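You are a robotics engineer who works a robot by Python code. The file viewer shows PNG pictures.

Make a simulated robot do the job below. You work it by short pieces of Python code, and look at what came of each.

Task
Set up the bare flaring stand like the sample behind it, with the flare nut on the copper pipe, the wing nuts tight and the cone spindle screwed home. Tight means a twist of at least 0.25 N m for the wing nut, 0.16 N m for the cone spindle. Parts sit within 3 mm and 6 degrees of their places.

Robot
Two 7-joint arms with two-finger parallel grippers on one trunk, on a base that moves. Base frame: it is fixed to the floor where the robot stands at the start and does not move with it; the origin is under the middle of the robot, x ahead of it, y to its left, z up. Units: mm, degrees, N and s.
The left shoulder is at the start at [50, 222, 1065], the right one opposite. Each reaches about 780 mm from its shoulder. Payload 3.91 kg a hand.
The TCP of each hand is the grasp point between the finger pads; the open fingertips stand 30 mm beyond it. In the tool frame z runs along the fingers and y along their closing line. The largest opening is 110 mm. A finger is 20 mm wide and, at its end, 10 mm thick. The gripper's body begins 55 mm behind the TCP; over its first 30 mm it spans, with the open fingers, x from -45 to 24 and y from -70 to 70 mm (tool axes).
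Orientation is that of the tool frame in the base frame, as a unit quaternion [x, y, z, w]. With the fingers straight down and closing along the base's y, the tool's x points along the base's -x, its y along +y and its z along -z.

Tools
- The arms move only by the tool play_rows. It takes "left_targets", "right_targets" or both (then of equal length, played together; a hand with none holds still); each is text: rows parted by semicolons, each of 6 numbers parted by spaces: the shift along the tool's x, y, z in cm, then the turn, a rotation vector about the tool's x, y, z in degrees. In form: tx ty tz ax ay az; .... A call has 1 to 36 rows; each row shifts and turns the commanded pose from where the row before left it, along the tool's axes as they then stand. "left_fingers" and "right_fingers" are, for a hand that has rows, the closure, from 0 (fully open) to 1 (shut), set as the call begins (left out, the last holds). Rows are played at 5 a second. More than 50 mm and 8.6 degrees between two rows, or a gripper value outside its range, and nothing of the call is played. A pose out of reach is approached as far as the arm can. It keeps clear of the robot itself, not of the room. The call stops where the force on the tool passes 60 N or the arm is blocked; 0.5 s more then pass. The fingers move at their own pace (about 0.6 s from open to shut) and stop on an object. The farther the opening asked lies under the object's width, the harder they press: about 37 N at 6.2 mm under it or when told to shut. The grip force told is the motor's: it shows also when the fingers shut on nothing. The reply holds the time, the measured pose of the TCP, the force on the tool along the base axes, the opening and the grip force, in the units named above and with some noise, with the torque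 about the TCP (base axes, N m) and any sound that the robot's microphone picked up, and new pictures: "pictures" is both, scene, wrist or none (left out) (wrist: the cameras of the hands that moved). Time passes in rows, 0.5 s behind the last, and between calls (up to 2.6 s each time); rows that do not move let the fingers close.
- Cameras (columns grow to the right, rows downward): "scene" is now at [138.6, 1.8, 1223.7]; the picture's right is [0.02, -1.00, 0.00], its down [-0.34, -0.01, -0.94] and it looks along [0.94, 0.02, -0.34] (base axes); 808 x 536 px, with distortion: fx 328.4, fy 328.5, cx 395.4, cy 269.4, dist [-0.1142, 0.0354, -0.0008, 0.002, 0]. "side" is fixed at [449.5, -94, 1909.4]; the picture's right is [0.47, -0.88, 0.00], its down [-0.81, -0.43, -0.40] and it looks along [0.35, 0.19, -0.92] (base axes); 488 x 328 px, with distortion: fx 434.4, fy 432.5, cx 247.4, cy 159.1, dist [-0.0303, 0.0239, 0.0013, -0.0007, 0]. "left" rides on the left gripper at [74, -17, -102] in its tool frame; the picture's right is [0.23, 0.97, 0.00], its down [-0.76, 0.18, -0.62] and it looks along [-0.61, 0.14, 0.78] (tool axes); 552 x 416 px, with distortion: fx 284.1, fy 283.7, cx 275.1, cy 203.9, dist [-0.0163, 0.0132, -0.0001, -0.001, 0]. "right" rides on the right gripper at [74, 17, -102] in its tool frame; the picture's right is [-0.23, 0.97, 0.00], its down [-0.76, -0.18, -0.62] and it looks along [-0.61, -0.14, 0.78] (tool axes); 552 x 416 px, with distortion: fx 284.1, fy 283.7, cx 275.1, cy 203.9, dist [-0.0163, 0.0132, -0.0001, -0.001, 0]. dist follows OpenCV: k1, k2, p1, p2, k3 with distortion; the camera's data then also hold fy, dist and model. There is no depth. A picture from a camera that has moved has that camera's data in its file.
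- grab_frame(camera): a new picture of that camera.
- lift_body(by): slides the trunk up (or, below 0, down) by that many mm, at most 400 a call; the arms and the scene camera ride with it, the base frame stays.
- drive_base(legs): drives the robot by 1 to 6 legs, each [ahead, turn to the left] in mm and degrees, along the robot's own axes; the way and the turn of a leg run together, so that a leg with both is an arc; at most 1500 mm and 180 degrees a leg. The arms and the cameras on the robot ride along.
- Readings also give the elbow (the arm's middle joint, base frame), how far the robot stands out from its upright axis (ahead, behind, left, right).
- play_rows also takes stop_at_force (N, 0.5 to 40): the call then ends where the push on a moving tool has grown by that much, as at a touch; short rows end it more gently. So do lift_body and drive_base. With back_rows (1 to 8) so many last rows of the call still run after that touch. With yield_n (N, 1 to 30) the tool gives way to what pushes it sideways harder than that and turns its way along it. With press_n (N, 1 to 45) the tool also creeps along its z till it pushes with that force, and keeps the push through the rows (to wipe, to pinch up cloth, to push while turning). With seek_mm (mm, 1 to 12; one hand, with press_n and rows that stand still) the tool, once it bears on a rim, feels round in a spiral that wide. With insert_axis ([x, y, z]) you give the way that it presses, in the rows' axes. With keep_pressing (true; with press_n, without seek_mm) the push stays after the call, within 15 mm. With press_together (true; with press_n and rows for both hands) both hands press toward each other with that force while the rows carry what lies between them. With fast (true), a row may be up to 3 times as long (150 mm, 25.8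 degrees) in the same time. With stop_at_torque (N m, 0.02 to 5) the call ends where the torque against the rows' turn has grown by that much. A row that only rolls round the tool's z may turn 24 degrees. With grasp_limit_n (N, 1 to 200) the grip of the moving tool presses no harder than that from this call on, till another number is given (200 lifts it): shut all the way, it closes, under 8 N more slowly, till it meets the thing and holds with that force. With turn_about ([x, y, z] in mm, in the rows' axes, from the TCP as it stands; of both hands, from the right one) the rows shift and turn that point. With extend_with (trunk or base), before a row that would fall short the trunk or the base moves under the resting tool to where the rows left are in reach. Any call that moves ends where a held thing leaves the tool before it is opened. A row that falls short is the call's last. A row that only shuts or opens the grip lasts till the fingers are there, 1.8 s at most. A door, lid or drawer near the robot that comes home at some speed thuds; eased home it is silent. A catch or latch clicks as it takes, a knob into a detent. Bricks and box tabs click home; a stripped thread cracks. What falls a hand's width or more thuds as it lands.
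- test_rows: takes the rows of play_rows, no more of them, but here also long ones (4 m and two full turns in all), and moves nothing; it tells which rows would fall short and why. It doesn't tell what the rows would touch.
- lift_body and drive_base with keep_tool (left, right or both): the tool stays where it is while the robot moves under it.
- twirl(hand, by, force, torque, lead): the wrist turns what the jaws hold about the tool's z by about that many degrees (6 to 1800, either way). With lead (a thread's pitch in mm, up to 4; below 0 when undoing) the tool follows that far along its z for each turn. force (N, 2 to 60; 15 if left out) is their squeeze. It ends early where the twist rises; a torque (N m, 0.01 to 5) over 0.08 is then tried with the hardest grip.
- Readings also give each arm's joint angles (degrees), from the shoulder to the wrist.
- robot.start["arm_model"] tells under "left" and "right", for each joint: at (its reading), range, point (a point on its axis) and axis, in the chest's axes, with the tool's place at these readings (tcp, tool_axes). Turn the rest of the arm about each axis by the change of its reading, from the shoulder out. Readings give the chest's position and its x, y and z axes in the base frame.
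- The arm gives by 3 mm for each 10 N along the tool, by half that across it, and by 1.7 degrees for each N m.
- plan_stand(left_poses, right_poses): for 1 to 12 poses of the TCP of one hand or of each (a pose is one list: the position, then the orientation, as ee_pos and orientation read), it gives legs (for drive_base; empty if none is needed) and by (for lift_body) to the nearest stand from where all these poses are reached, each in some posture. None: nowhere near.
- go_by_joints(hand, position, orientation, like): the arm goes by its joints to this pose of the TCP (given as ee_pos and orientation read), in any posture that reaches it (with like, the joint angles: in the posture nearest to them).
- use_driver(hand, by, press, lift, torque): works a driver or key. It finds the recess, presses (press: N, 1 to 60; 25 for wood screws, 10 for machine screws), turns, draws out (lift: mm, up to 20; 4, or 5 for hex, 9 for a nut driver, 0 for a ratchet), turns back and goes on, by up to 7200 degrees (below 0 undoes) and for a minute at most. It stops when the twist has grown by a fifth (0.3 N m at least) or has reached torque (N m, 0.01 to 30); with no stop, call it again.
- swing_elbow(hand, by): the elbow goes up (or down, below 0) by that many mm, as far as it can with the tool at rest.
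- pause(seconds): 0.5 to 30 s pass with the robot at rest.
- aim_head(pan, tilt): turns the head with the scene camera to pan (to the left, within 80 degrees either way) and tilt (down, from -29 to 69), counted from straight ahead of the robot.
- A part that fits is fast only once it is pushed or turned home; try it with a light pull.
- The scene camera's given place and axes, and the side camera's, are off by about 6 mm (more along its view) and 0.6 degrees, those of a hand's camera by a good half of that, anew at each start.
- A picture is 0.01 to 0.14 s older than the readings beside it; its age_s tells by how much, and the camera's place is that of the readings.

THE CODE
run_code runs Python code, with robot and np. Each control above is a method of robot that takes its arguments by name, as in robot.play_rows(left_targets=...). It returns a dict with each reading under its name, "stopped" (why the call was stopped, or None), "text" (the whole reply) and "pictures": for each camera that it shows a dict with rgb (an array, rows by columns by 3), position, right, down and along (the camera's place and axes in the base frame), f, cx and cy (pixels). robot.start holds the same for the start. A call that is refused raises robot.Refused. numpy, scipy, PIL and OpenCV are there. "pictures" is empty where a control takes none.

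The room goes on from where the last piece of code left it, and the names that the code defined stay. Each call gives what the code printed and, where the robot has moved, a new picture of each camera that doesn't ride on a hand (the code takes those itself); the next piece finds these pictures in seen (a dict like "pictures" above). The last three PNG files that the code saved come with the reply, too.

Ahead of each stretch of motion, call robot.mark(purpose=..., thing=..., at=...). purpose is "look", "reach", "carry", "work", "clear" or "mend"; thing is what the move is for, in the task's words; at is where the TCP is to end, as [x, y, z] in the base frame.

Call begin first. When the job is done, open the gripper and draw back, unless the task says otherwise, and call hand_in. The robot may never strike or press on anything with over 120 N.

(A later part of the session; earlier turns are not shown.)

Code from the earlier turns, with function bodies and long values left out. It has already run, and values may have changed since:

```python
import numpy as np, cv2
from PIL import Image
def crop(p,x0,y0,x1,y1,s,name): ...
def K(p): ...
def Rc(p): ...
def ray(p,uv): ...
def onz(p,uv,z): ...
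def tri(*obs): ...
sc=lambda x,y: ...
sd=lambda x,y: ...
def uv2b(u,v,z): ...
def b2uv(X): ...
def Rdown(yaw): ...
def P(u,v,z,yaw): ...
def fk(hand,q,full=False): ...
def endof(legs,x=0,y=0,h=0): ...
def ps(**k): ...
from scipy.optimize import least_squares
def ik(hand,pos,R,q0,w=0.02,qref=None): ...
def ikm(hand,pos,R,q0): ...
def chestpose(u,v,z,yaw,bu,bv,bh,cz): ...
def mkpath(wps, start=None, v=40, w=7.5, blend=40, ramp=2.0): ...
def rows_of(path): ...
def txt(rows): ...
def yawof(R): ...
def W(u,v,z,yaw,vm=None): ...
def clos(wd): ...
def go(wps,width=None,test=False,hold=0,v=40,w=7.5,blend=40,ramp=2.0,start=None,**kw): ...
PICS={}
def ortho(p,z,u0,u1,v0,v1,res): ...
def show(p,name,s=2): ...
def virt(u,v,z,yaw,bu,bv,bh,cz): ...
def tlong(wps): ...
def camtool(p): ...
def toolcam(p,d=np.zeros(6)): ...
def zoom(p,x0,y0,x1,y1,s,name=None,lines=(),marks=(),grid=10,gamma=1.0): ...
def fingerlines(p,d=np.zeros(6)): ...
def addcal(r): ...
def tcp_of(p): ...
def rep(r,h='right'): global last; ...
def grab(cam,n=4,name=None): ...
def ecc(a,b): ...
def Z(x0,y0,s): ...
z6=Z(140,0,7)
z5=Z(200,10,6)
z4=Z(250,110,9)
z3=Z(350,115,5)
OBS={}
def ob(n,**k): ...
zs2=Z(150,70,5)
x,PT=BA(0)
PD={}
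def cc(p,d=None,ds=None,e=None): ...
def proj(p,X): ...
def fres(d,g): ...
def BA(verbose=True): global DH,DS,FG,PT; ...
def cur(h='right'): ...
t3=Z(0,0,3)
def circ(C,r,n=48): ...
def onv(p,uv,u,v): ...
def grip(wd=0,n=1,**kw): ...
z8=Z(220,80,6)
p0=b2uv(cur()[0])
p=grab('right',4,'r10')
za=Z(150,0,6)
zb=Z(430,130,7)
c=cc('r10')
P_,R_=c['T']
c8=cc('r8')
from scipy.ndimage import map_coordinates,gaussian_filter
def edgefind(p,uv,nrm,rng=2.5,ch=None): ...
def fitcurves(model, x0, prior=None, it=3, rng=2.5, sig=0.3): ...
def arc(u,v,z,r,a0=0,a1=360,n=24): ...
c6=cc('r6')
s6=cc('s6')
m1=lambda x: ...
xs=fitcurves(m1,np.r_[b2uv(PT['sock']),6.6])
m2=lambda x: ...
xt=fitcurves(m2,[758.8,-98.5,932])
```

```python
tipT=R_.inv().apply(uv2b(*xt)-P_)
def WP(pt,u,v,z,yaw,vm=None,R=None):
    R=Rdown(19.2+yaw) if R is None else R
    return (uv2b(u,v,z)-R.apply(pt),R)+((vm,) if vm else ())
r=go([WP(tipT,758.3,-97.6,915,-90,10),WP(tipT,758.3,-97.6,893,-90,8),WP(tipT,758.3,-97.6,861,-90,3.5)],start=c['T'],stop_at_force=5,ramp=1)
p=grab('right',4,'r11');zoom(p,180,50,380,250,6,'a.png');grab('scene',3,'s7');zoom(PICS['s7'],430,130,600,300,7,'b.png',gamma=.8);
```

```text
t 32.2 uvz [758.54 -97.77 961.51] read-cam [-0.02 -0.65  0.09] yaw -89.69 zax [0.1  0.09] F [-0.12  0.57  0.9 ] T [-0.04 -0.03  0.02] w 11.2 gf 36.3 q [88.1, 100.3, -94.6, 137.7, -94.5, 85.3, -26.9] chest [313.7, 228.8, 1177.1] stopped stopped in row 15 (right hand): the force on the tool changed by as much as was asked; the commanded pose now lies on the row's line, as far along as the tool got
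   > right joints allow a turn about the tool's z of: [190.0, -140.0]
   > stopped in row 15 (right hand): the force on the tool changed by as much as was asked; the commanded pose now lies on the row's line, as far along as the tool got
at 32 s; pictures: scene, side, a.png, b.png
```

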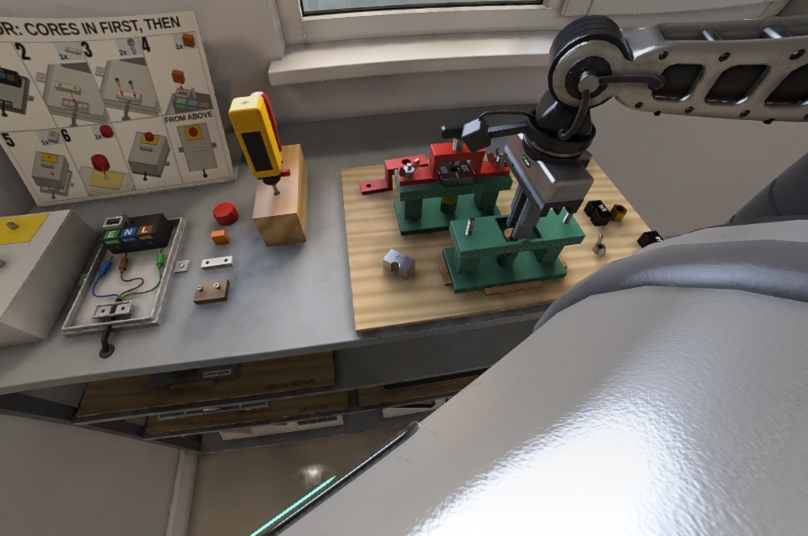

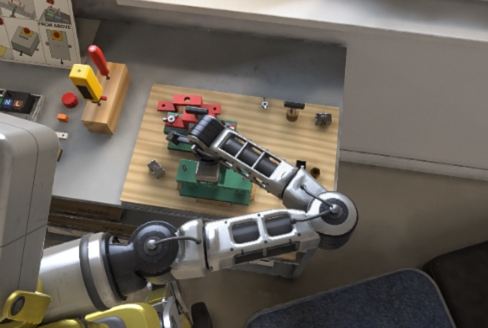

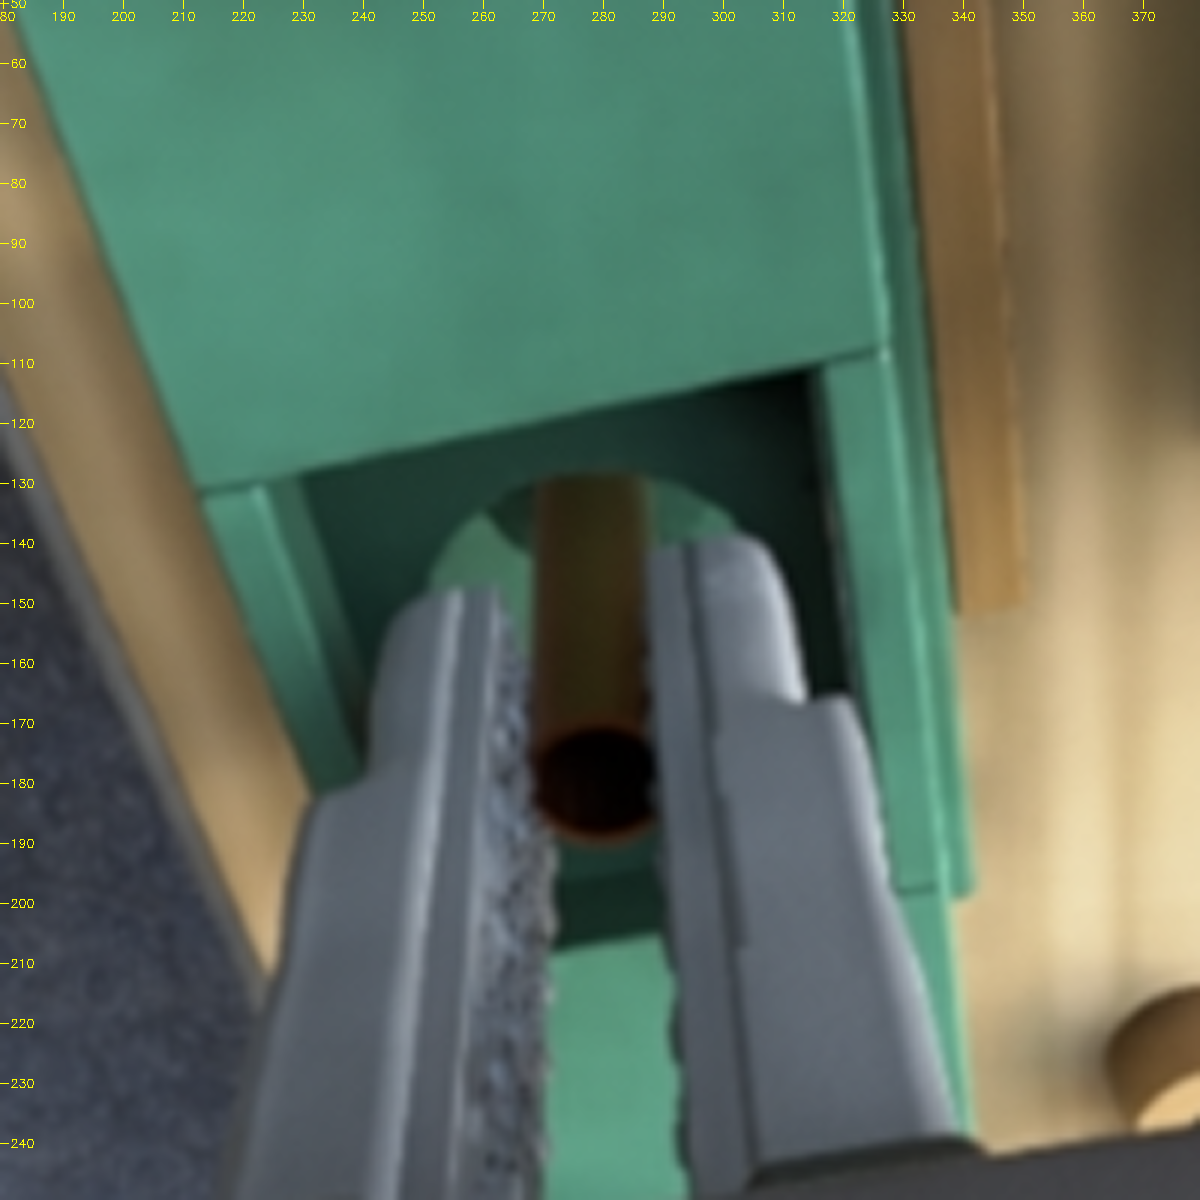

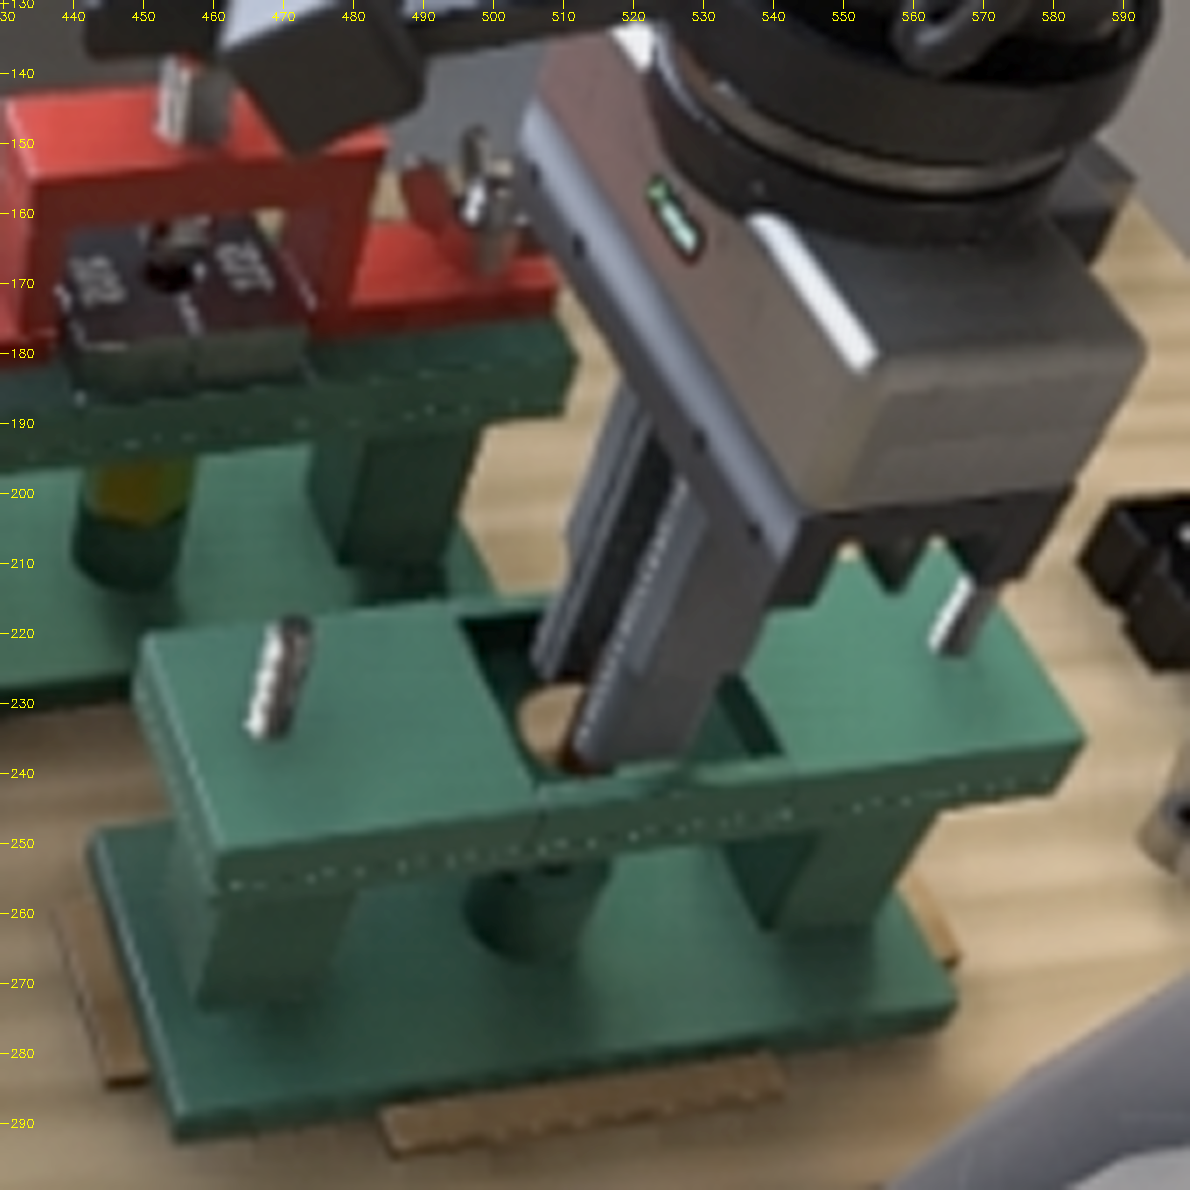

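```python
za=Z(180,50,6)
ob('r11',pFL=za(257,484),pBL=za(824,364),bBR=za(979,897))
for nm,a,b in [('dieFL',t3(1250,62),z3(457,327)),('dieFR',t3(1238,311),z3(622,311)),('dieFM',t3(1245,197),z3(543,319)),('yokeFR',t3(1342,426),z3(680,186)),('tFR',t3(1184,518),z3(818,332))]:
    X,e=tri((cc('r5'),a),(cc('s3'),b));print(nm,b2uv(X),e)
for uv in [(325,836),(600,790),(290,706)]: print('black',b2uv(onz(c8,z8(*uv),872)))
g=grab('scene',12,'s7');PD['s7']=PD['s6']
def hexa(u,v,z,a,r=13.4): return arc(u,v,z,r,a,a+360,7)
ims=[zoom(cc('s7'),432,185,468,220,16,gamma=.45)]
for a in (0,30): ims.append(zoom(cc('s7'),432,185,468,220,16,None,[proj(cc('s7'),hexa(884,-36.5,886.6,a))],gamma=.45))
ims2=[zoom(cc('s2'),224,130,260,165,16,gamma=.55)]
for a in (0,30): ims2.append(zoom(cc('s2'),224,130,260,165,16,None,[proj(cc('s2'),hexa(884,-36.5,900,a))],gamma=.55))
Image.fromarray(np.vstack([np.hstack(ims),np.hstack(ims2)])).save('a.png')
```

```text
dieFL [860.67 -12.24 950.26] [0.38314159601068265, 0.3831415960107717]
dieFR [862.22 -64.17 948.42] [0.18308411595602261, 0.18308411595611648]
dieFM [861.91 -38.79 948.78] [0.34977289320151006, 0.349772893201493]
yokeFR [870.44 -77.44 986.09] [0.3694119665017249, 0.369411966501823]
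tFR [ 854.76 -128.03  938.4 ] [0.30429043143199913, 0.30429043143219336]
black [ 810.7 -320.1  872. ]
black [ 850.18 -320.55  872.  ]
black [ 811.56 -296.18  872.  ]
at 32 s; pictures: a.png
```

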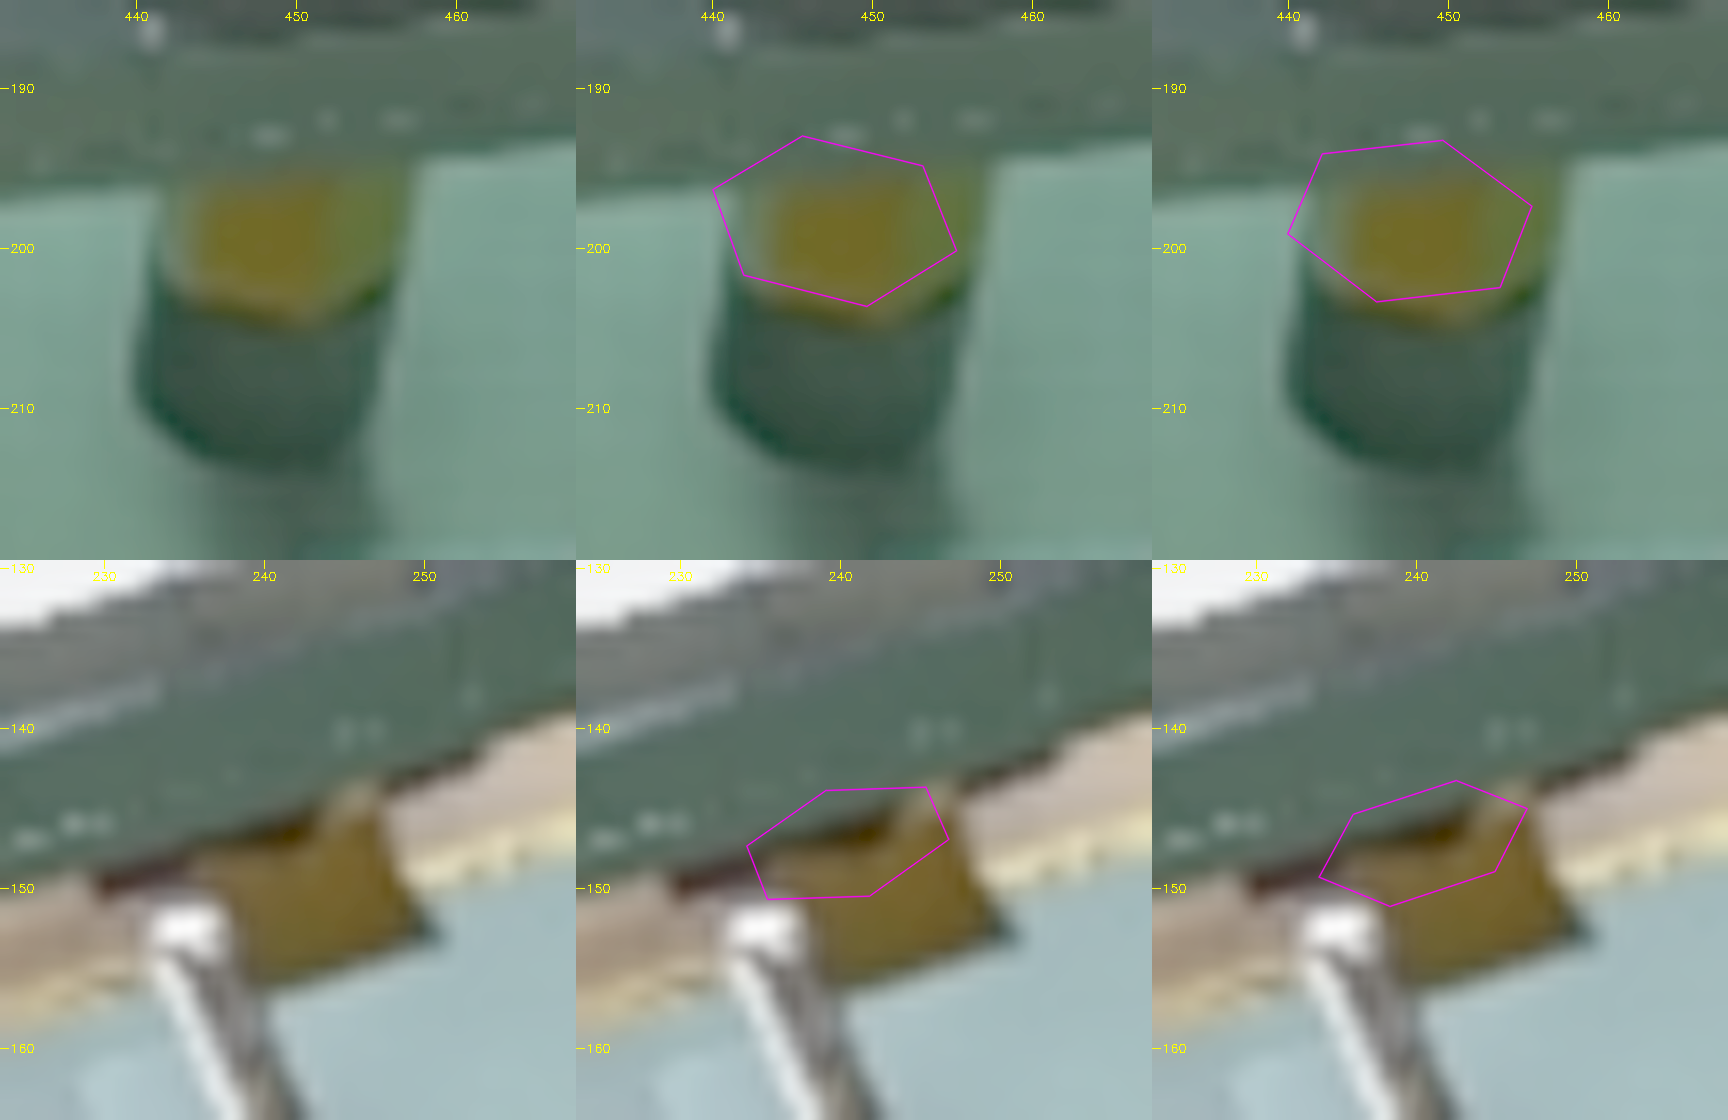

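```python
def go(wps,width=None,test=False,hold=0,pre=0,v=40,w=7.5,blend=40,ramp=2.0,start=None,**kw):
    rows=[np.zeros(6)]*pre+rows_of(mkpath(wps,start=start,v=v,w=w,blend=blend,ramp=ramp))+[np.zeros(6)]*hold
    if test:
        t=robot.test_rows(right_targets=txt(rows));print(len(rows),t['text']);return t
    if width is not None: kw['right_fingers']=clos(width)
    return rep(robot.play_rows(right_targets=txt(rows),**kw))
def UP(dz,vm=20,start=None):
    p,R=cur() if start is None else start;return (p+[0,0,dz],R,vm)
robot.mark(purpose="clear",thing="copper pipe",at=list(uv2b(758.5,-98,1005)))
r=go([UP(44)],width=19,pre=1)
grab('right',4,'r12');grab('scene',4,'s8')
robot.mark(purpose="reach",thing="flare nut",at=list(uv2b(828.6,-345.2,892)))
r=go([W(810,-215,1012,-98),W(828.6,-345.2,970,-105.5),W(828.6,-345.2,922,-105.5,20)],width=38,blend=60)
grab('right',4,'r13');grab('scene',3,'s9')
zoom(PICS['r12'],180,50,380,250,6,'a.png');show(PICS['r13'],'b.png',3)
```

```text
t 33.8 uvz [ 759.54  -96.13 1005.98] read-cam [ 0.31 -0.    0.12] yaw -89.62 zax [0.06 0.17] F [-1.02 -0.81 -0.3 ] T [ 0.02 -0.02  0.01] w 19.3 gf 0.0 q [91.9, 100.2, -87.0, 137.7, -86.6, 93.4, -26.7] chest [313.8, 228.9, 1177.2] stopped None
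   > right joints allow a turn about the tool's z of: [190.0, -140.0]
t 36.3 uvz [ 828.02 -348.5   922.13] read-cam [-0.29 -0.   -0.23] yaw -105.76 zax [-0.11 -0.15] F [0.67 0.4  0.3 ] T [-0.02 -0.02  0.01] w 38.2 gf 0.1 q [90.2, 113.4, -102.3, 94.0, -91.1, 78.1, -67.5] chest [313.8, 228.9, 1177.2] stopped None
   > right joints allow a turn about the tool's z of: [240.0, -100.0]
at 37 s; pictures: scene, side, a.png, b.png
```

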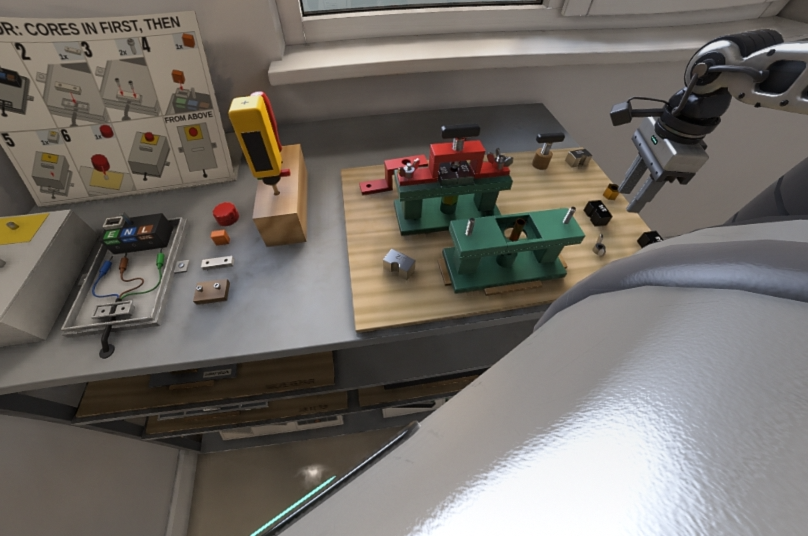

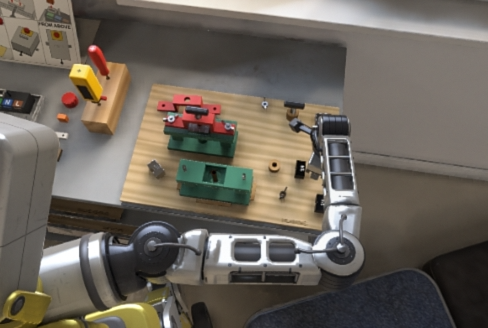

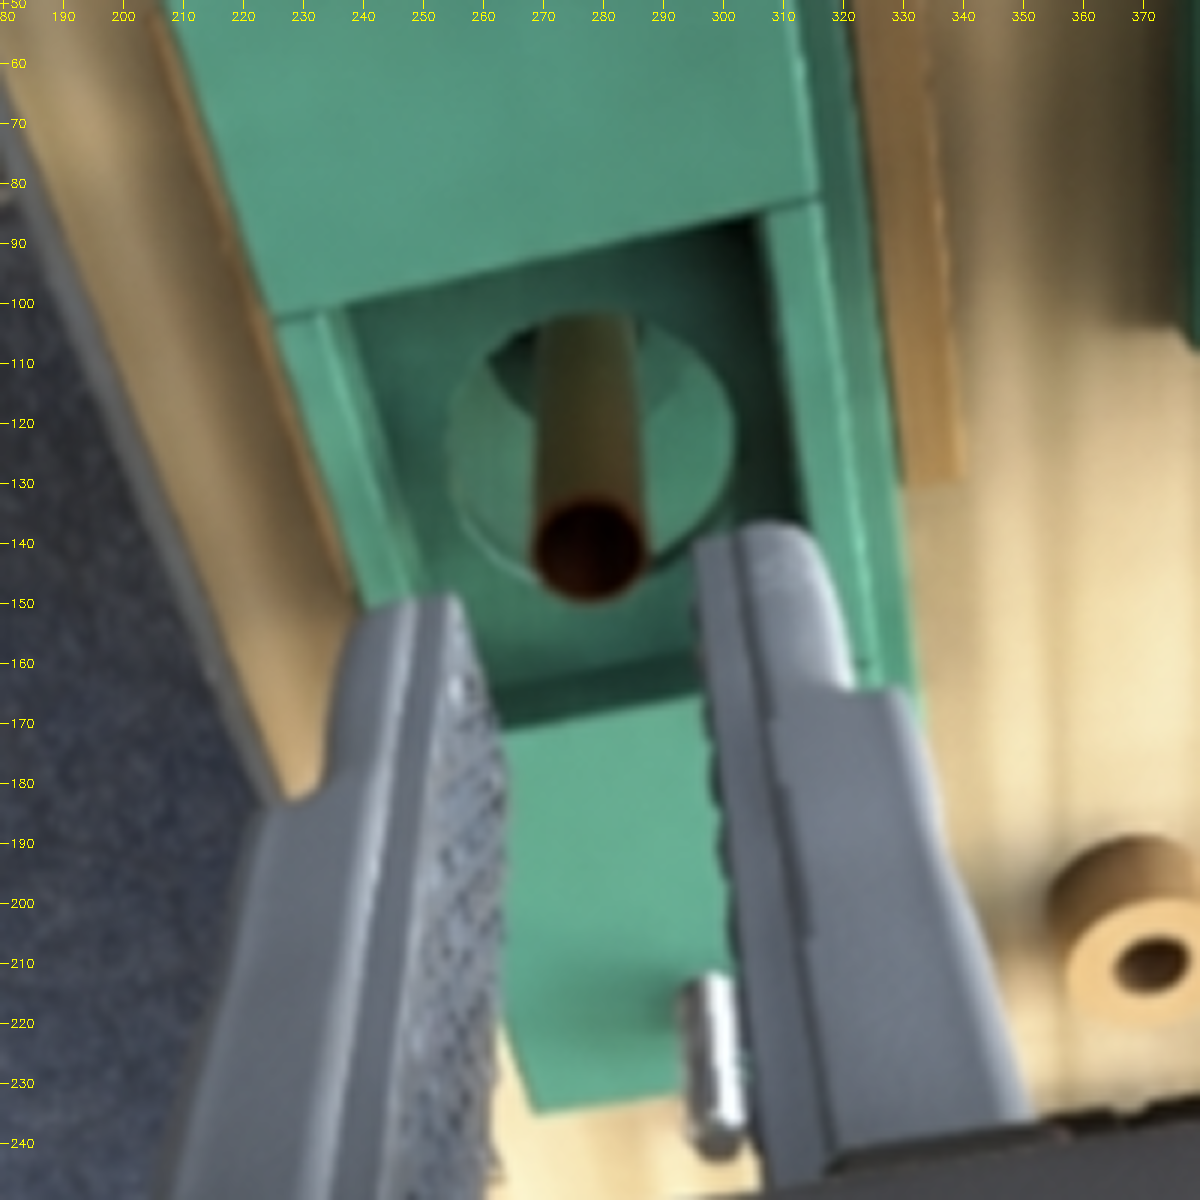

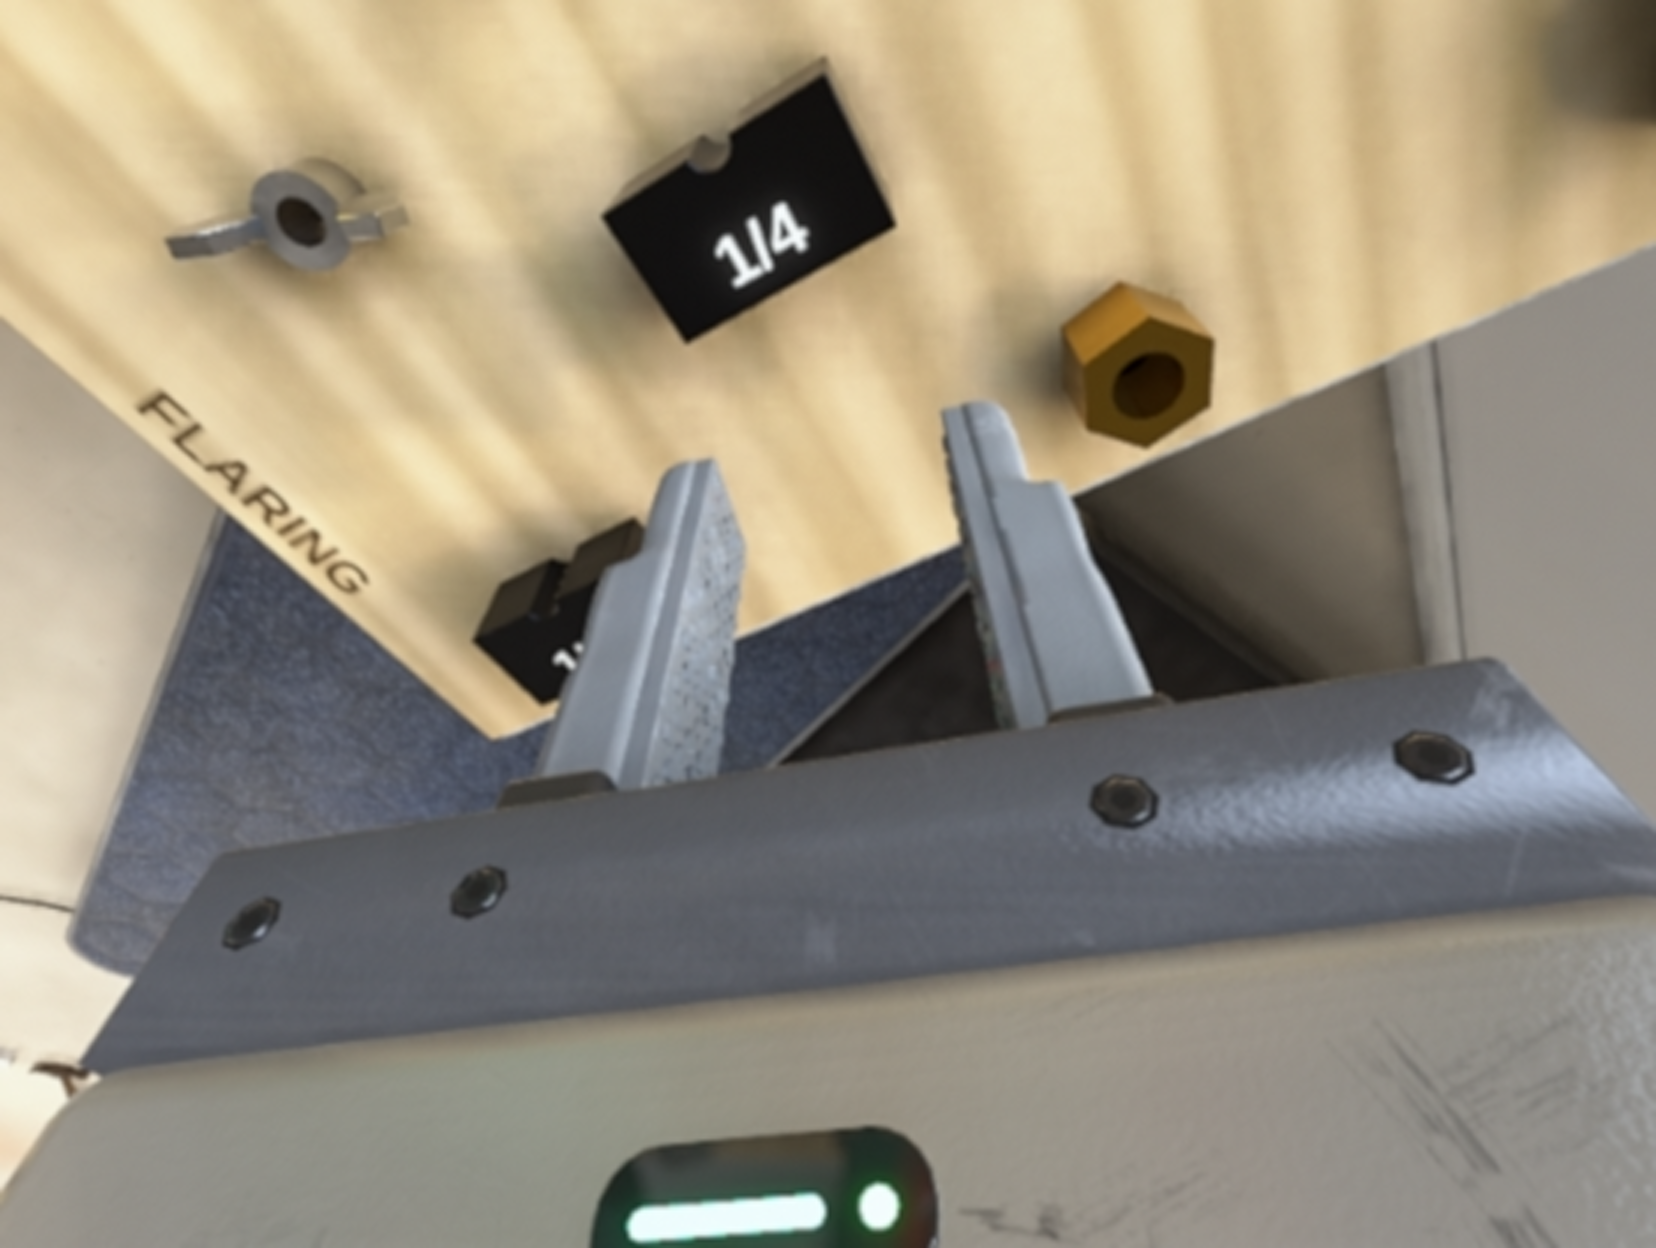

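```python
Image.fromarray(np.hstack([zoom(PICS[n],540,120,700,280,4) for n in ['s7','s8','s9']])).save('a.png')
zoom(PICS['r13'],340,80,420,160,12,'b.png');zoom(PICS['r13'],45,10,310,125,6,'c.png')
c=cc('r13');print(b2uv(onz(c,t3(1148,384),871.5)))
```

```text
[ 884.75 -368.49  871.5 ]
at 37 s; pictures: a.png, b.png, c.png
```

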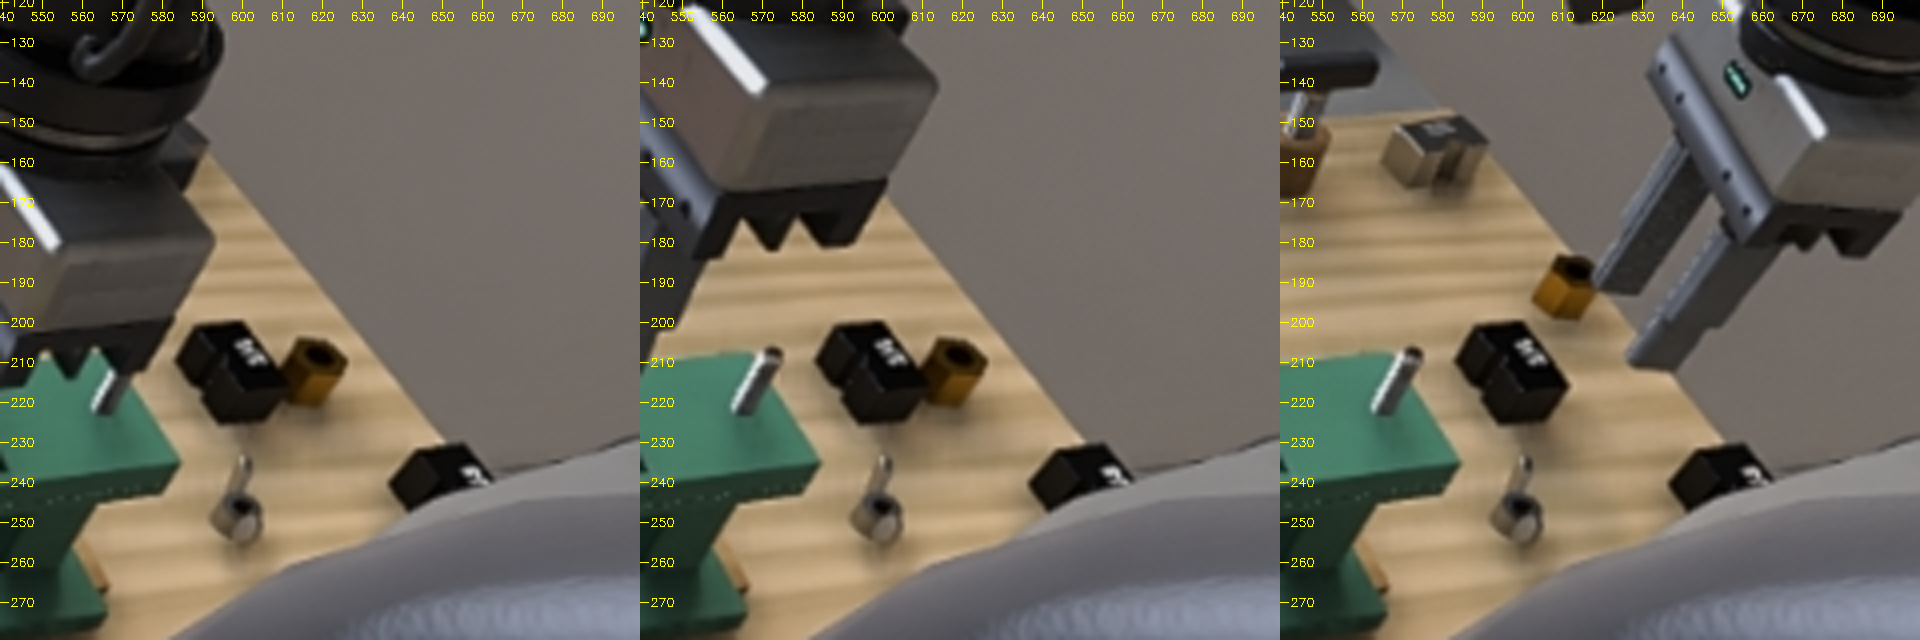

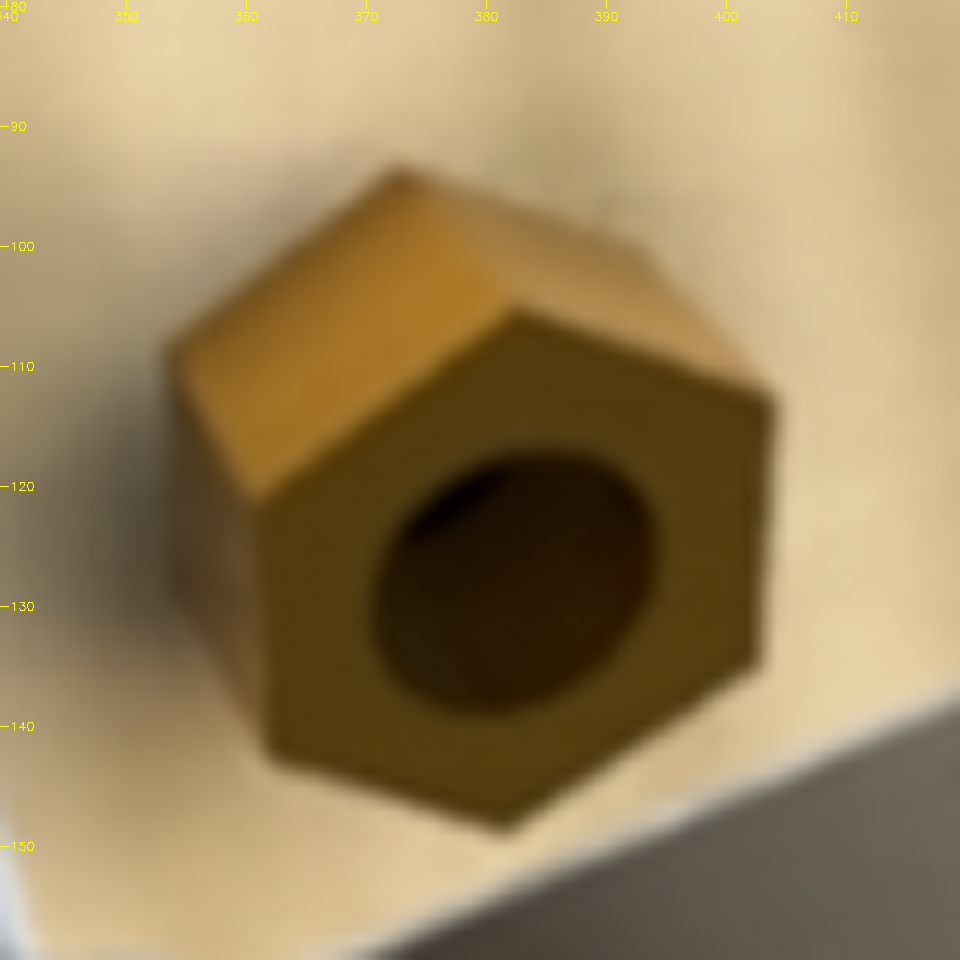

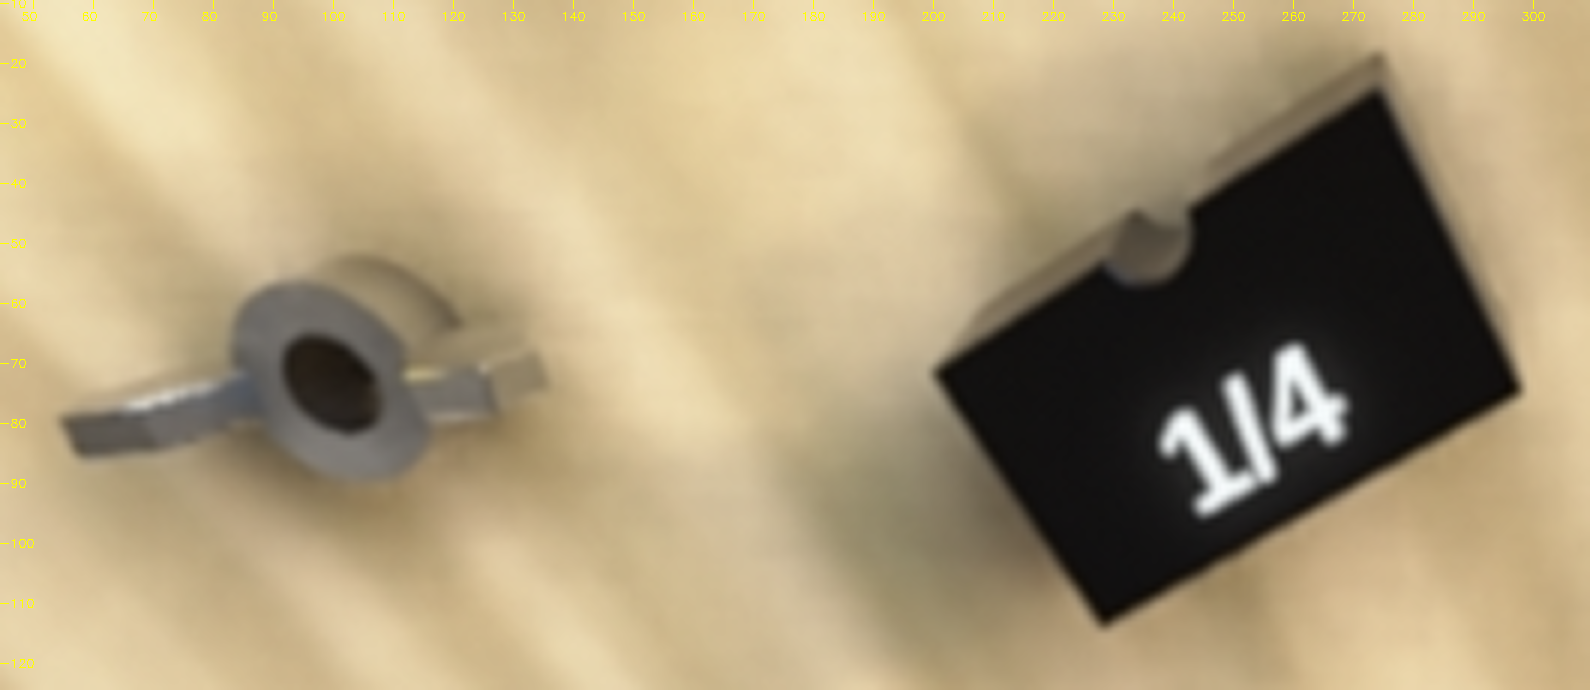

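```python
zn=Z(340,80,12);zc=Z(45,10,6);za=Z(180,50,6);z7=Z(230,70,8)
ob('r13',w2=zc(333,383),kFL=zc(931,373),kBL=zc(1380,87),kBR=zc(1525,392),kFR=zc(1102,630),nut2=zn(514,581))
ob('r8',kFL=z8(289,706),kFR=z8(328,838));ob('r7',kFL=z7(290,848),kFR=z7(338,1021))
ob('s9',nut2=Z(540,120,4)(1577-1280,269),w2=Z(540,120,4)(1521-1280,508),tFR=Z(540,120,4)(1461-1280,466))
ob('r12',pFL=za(318,309),pBL=za(760,208),tFR=za(535,1116),sR=za(717,1143),hold=za(1151,966))
BA(False)
for a in ['sock','pFL','pFR','pBL','pBR','sL','sR','nut','nut2','w2','kFL','kFR']: print(a,b2uv(PT[a]))
c=cc('r13');print(b2uv(c['T'][0]),yawof(c['T'][1]),PD['r13'],PD['r12'],PD['r11'])
def seg(A,B,n=8,m=.15): return np.array([np.array(A)+(np.array(B)-A)*t for t in np.linspace(m,1-m,n)])
def mh(x):
    H=hexa(x[0],x[1],x[2],x[3],x[4]);H0=hexa(x[0],x[1],x[6],x[3],x[4])
    return [(c,seg(H[i],H[i+1])) for i in range(6)]+[(c,arc(x[0],x[1],x[2],x[5])),(c,seg(H0[1],H0[2]))]
zt=b2uv(PT['nut'])[2];C=b2uv(onz(c,OBS['nut2']['r13'],zt));d=b2uv(onz(c,zn(520,305),zt))-C;a0=np.degrees(np.arctan2(d[1],d[0]));print(a0)
xn=fitcurves(mh,[C[0],C[1],zt,a0-60,13.4,6.5,849],prior=[9,9,.05,9,9,9,9]);print(xn,fitcurves.info)
zoom(c,340,80,420,160,10,'b.png',[proj(c,X) for _,X in mh(xn)])
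kz=PT['kFL'][2];Kp=[b2uv(onz(c,OBS[a]['r13'],kz)) for a in ['kFL','kBL','kBR','kFR']];print([np.linalg.norm(Kp[i]-Kp[i-1]) for i in range(4)])
c12=cc('r12');xp=fitcurves(lambda x:[(c12,arc(x[0],x[1],949,x[2]))],[758.3,-97.6,5.4]);print('pipe top',xp,fitcurves.info)
```

```text
cost 97.94625005068633 rms 0.29012302892117475 finger [-0.2   0.45 -0.64  0.28  0.31  0.74 -0.03 -0.06  0.18  0.07  0.59 -1.52
  0.2  -0.72  0.89 -0.14 -0.25 -0.21 -1.    0.53 -0.16  0.07]
[ 2.23 -1.36 -1.64  0.2  -0.12 -0.02  3.4   3.15 10.9   0.18 -0.25  0.51
  1.05 -0.16  0.07] [0.35 0.22 0.7  0.08 0.1  0.08 1.15 1.58 1.28 0.16 0.11 0.13 0.16 0.1
 0.49]
sock [758.52 -97.52 886.82]
pFL [736.66 -71.74 938.11]
pFR [ 736.2  -123.76  937.88]
pBL [781.24 -71.79 938.35]
pBR [ 781.04 -123.67  938.12]
sL [758.47 -25.35 966.28]
sR [ 758.41 -169.71  965.15]
nut [ 828.89 -345.24  871.31]
nut2 [ 884.12 -367.76  872.81]
w2 [ 759.82 -269.29  862.18]
kFL [ 812.31 -293.49  875.12]
kFR [ 811.74 -318.79  873.86]
[ 827.55 -348.2   922.46] -105.75168134857176 [-0.54  0.13  0.33  0.    0.01  0.01] [ 0.11 -0.65 -0.29  0.01  0.01  0.  ] [-0.21 -0.34 -0.94 -0.01  0.02 -0.03]
73.27224864187669
[ 884.2  -368.81  871.31   13.62   13.75    6.75  850.84] (0.12, [1.0, 1.0, 1.0, 1.0, 1.0, 1.0, 1.0, 1.0])
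[np.float64(24.958248571053442), np.float64(42.44364760870531), np.float64(24.839314441930906), np.float64(42.64090223120641)]
pipe top [758.38 -98.27   5.64] (0.32, [1.0])
at 37 s; pictures: b.png
```

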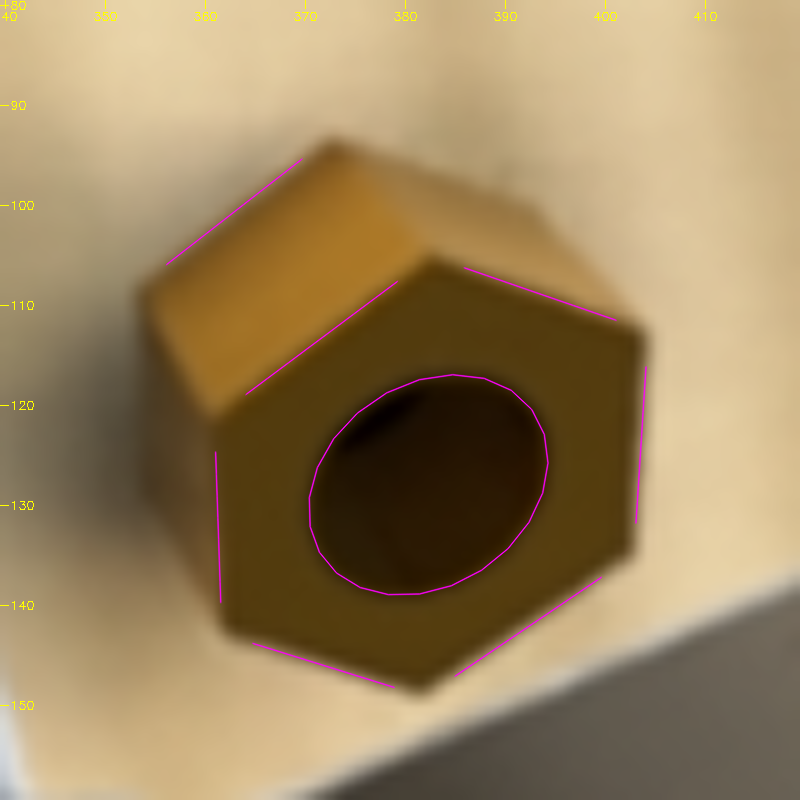

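```python
robot.mark(purpose="reach",thing="flare nut",at=list(uv2b(884.2,-368.6,892)))
r=go([W(884.2,-368.6,920,-106.4,25),W(884.2,-368.6,892,-106.4,15)],start=c['T'],blend=12)
p=grab('right',4,'r14');zoom(p,200,100,360,220,8,'a.png')
c=cc('r14');xn2=fitcurves(mh,xn,prior=[9,9,.05,9,9,9,9],rng=4);print(xn2,fitcurves.info,c['T'][1].inv().apply(uv2b(*xn2[:3])-c['T'][0]))
```

```text
t 38.2 uvz [ 883.61 -368.73  891.2 ] read-cam [-0.21 -0.53  0.4 ] yaw -106.31 zax [-0.02 -0.16] F [0.89 0.11 0.6 ] T [ 0.01 -0.04  0.01] w 38.2 gf 0.1 q [88.0, 100.7, -107.7, 75.3, -84.5, 71.1, -74.0] chest [313.9, 228.8, 1177.2] stopped None
   > right joints allow a turn about the tool's z of: [240.0, -90.0]
[ 884.19 -369.21  871.31   13.55   13.84    6.79  850.74] (0.09, [1.0, 1.0, 1.0, 1.0, 1.0, 1.0, 1.0, 1.0]) [-0.25  0.68 19.89]
at 38 s; pictures: scene, side, a.png
```

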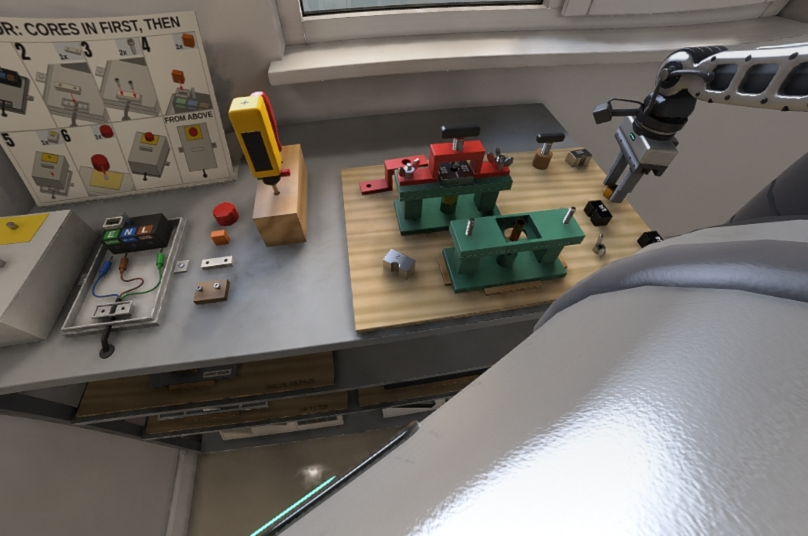

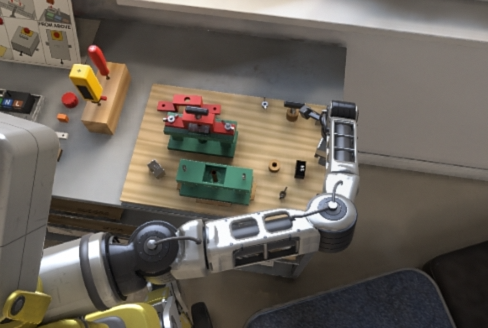

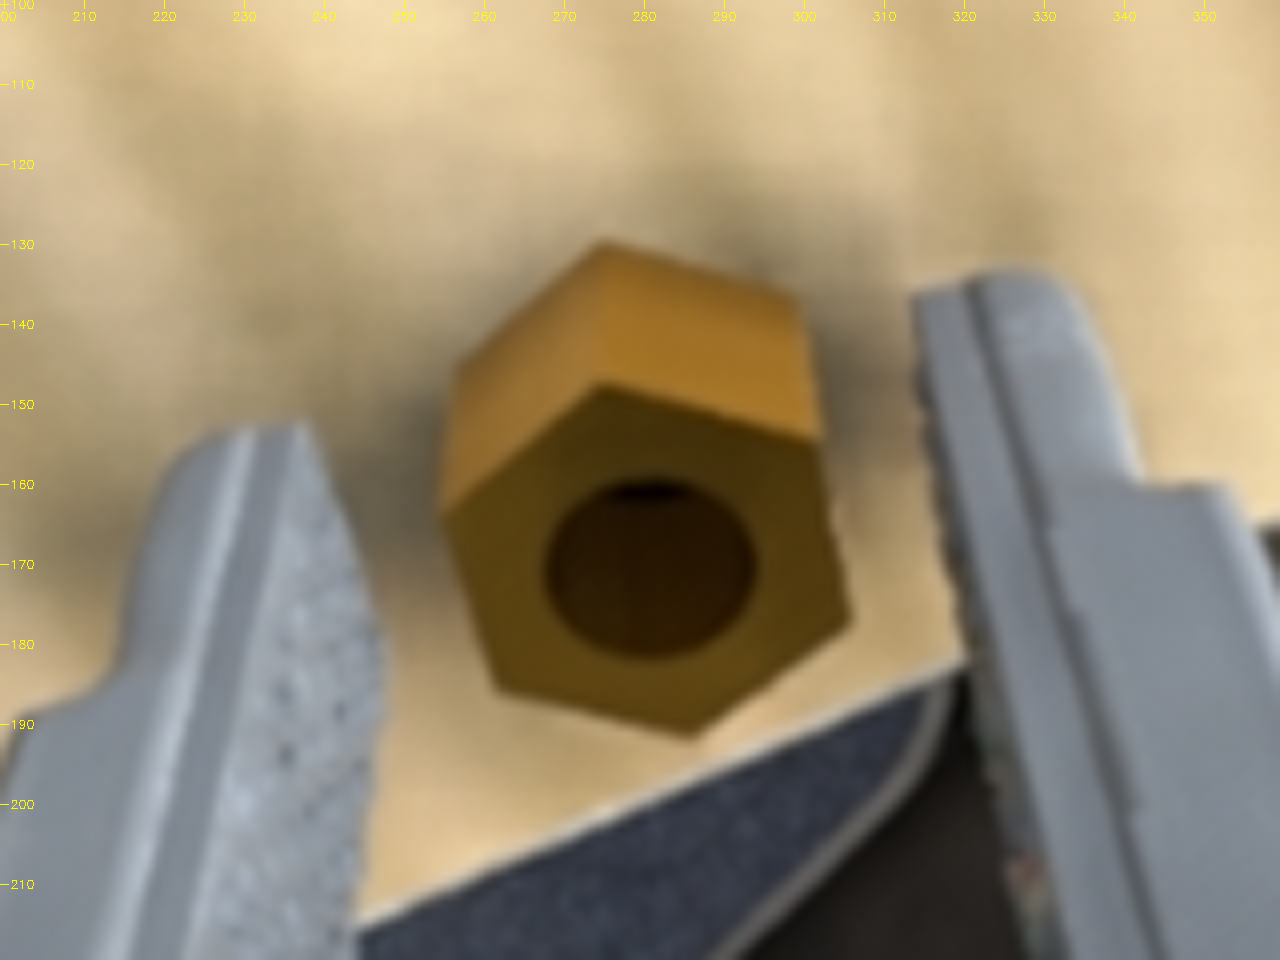

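```python
r=grip();grab('right',3,'r15')
robot.mark(purpose="carry",thing="flare nut",at=list(uv2b(758.4,-98.2,970)))
p0=b2uv(cur()[0])
r=go([W(p0[0],p0[1],950,-106.4,30),W(815,-220,1030,-115),W(758.4,-98.2,1030,-120),W(758.4,-98.2,1002,-120,15)],blend=50)
p=grab('right',4,'r16');zoom(p,180,50,380,250,6,'a.png');grab('scene',4,'s10');zoom(PICS['s10'],430,130,600,300,7,'b.png',gamma=.8);
```

```text
t 38.8 uvz [ 883.55 -368.79  892.06] read-cam [ 0.01 -0.31  0.04] yaw -106.30 zax [ 0.08 -0.14] F [ 0.28 -0.1   0.6 ] T [ 0.03 -0.02  0.01] w 23.2 gf 37.1 q [88.0, 100.7, -107.6, 75.4, -84.6, 71.1, -74.0] chest [313.7, 228.9, 1177.2] stopped None
   > right_mean force: [0.19, -0.12, 0.4]
   > right joints allow a turn about the tool's z of: [240.0, -90.0]
t 41.8 uvz [ 759.76  -96.24 1002.16] read-cam [-0.61 -0.4  -0.36] yaw -119.79 zax [-0.22  0.2 ] F [ 0.54  0.34 -0.5 ] T [ 0.01  0.02 -0.03] w 23.2 gf 36.8 q [93.9, 100.1, -89.9, 137.6, -87.2, 93.0, 3.3] chest [313.3, 229.9, 1177.8] stopped None
   > right joints allow a turn about the tool's z of: [160.0, -170.0]
at 42 s; pictures: scene, side, a.png, b.png
```

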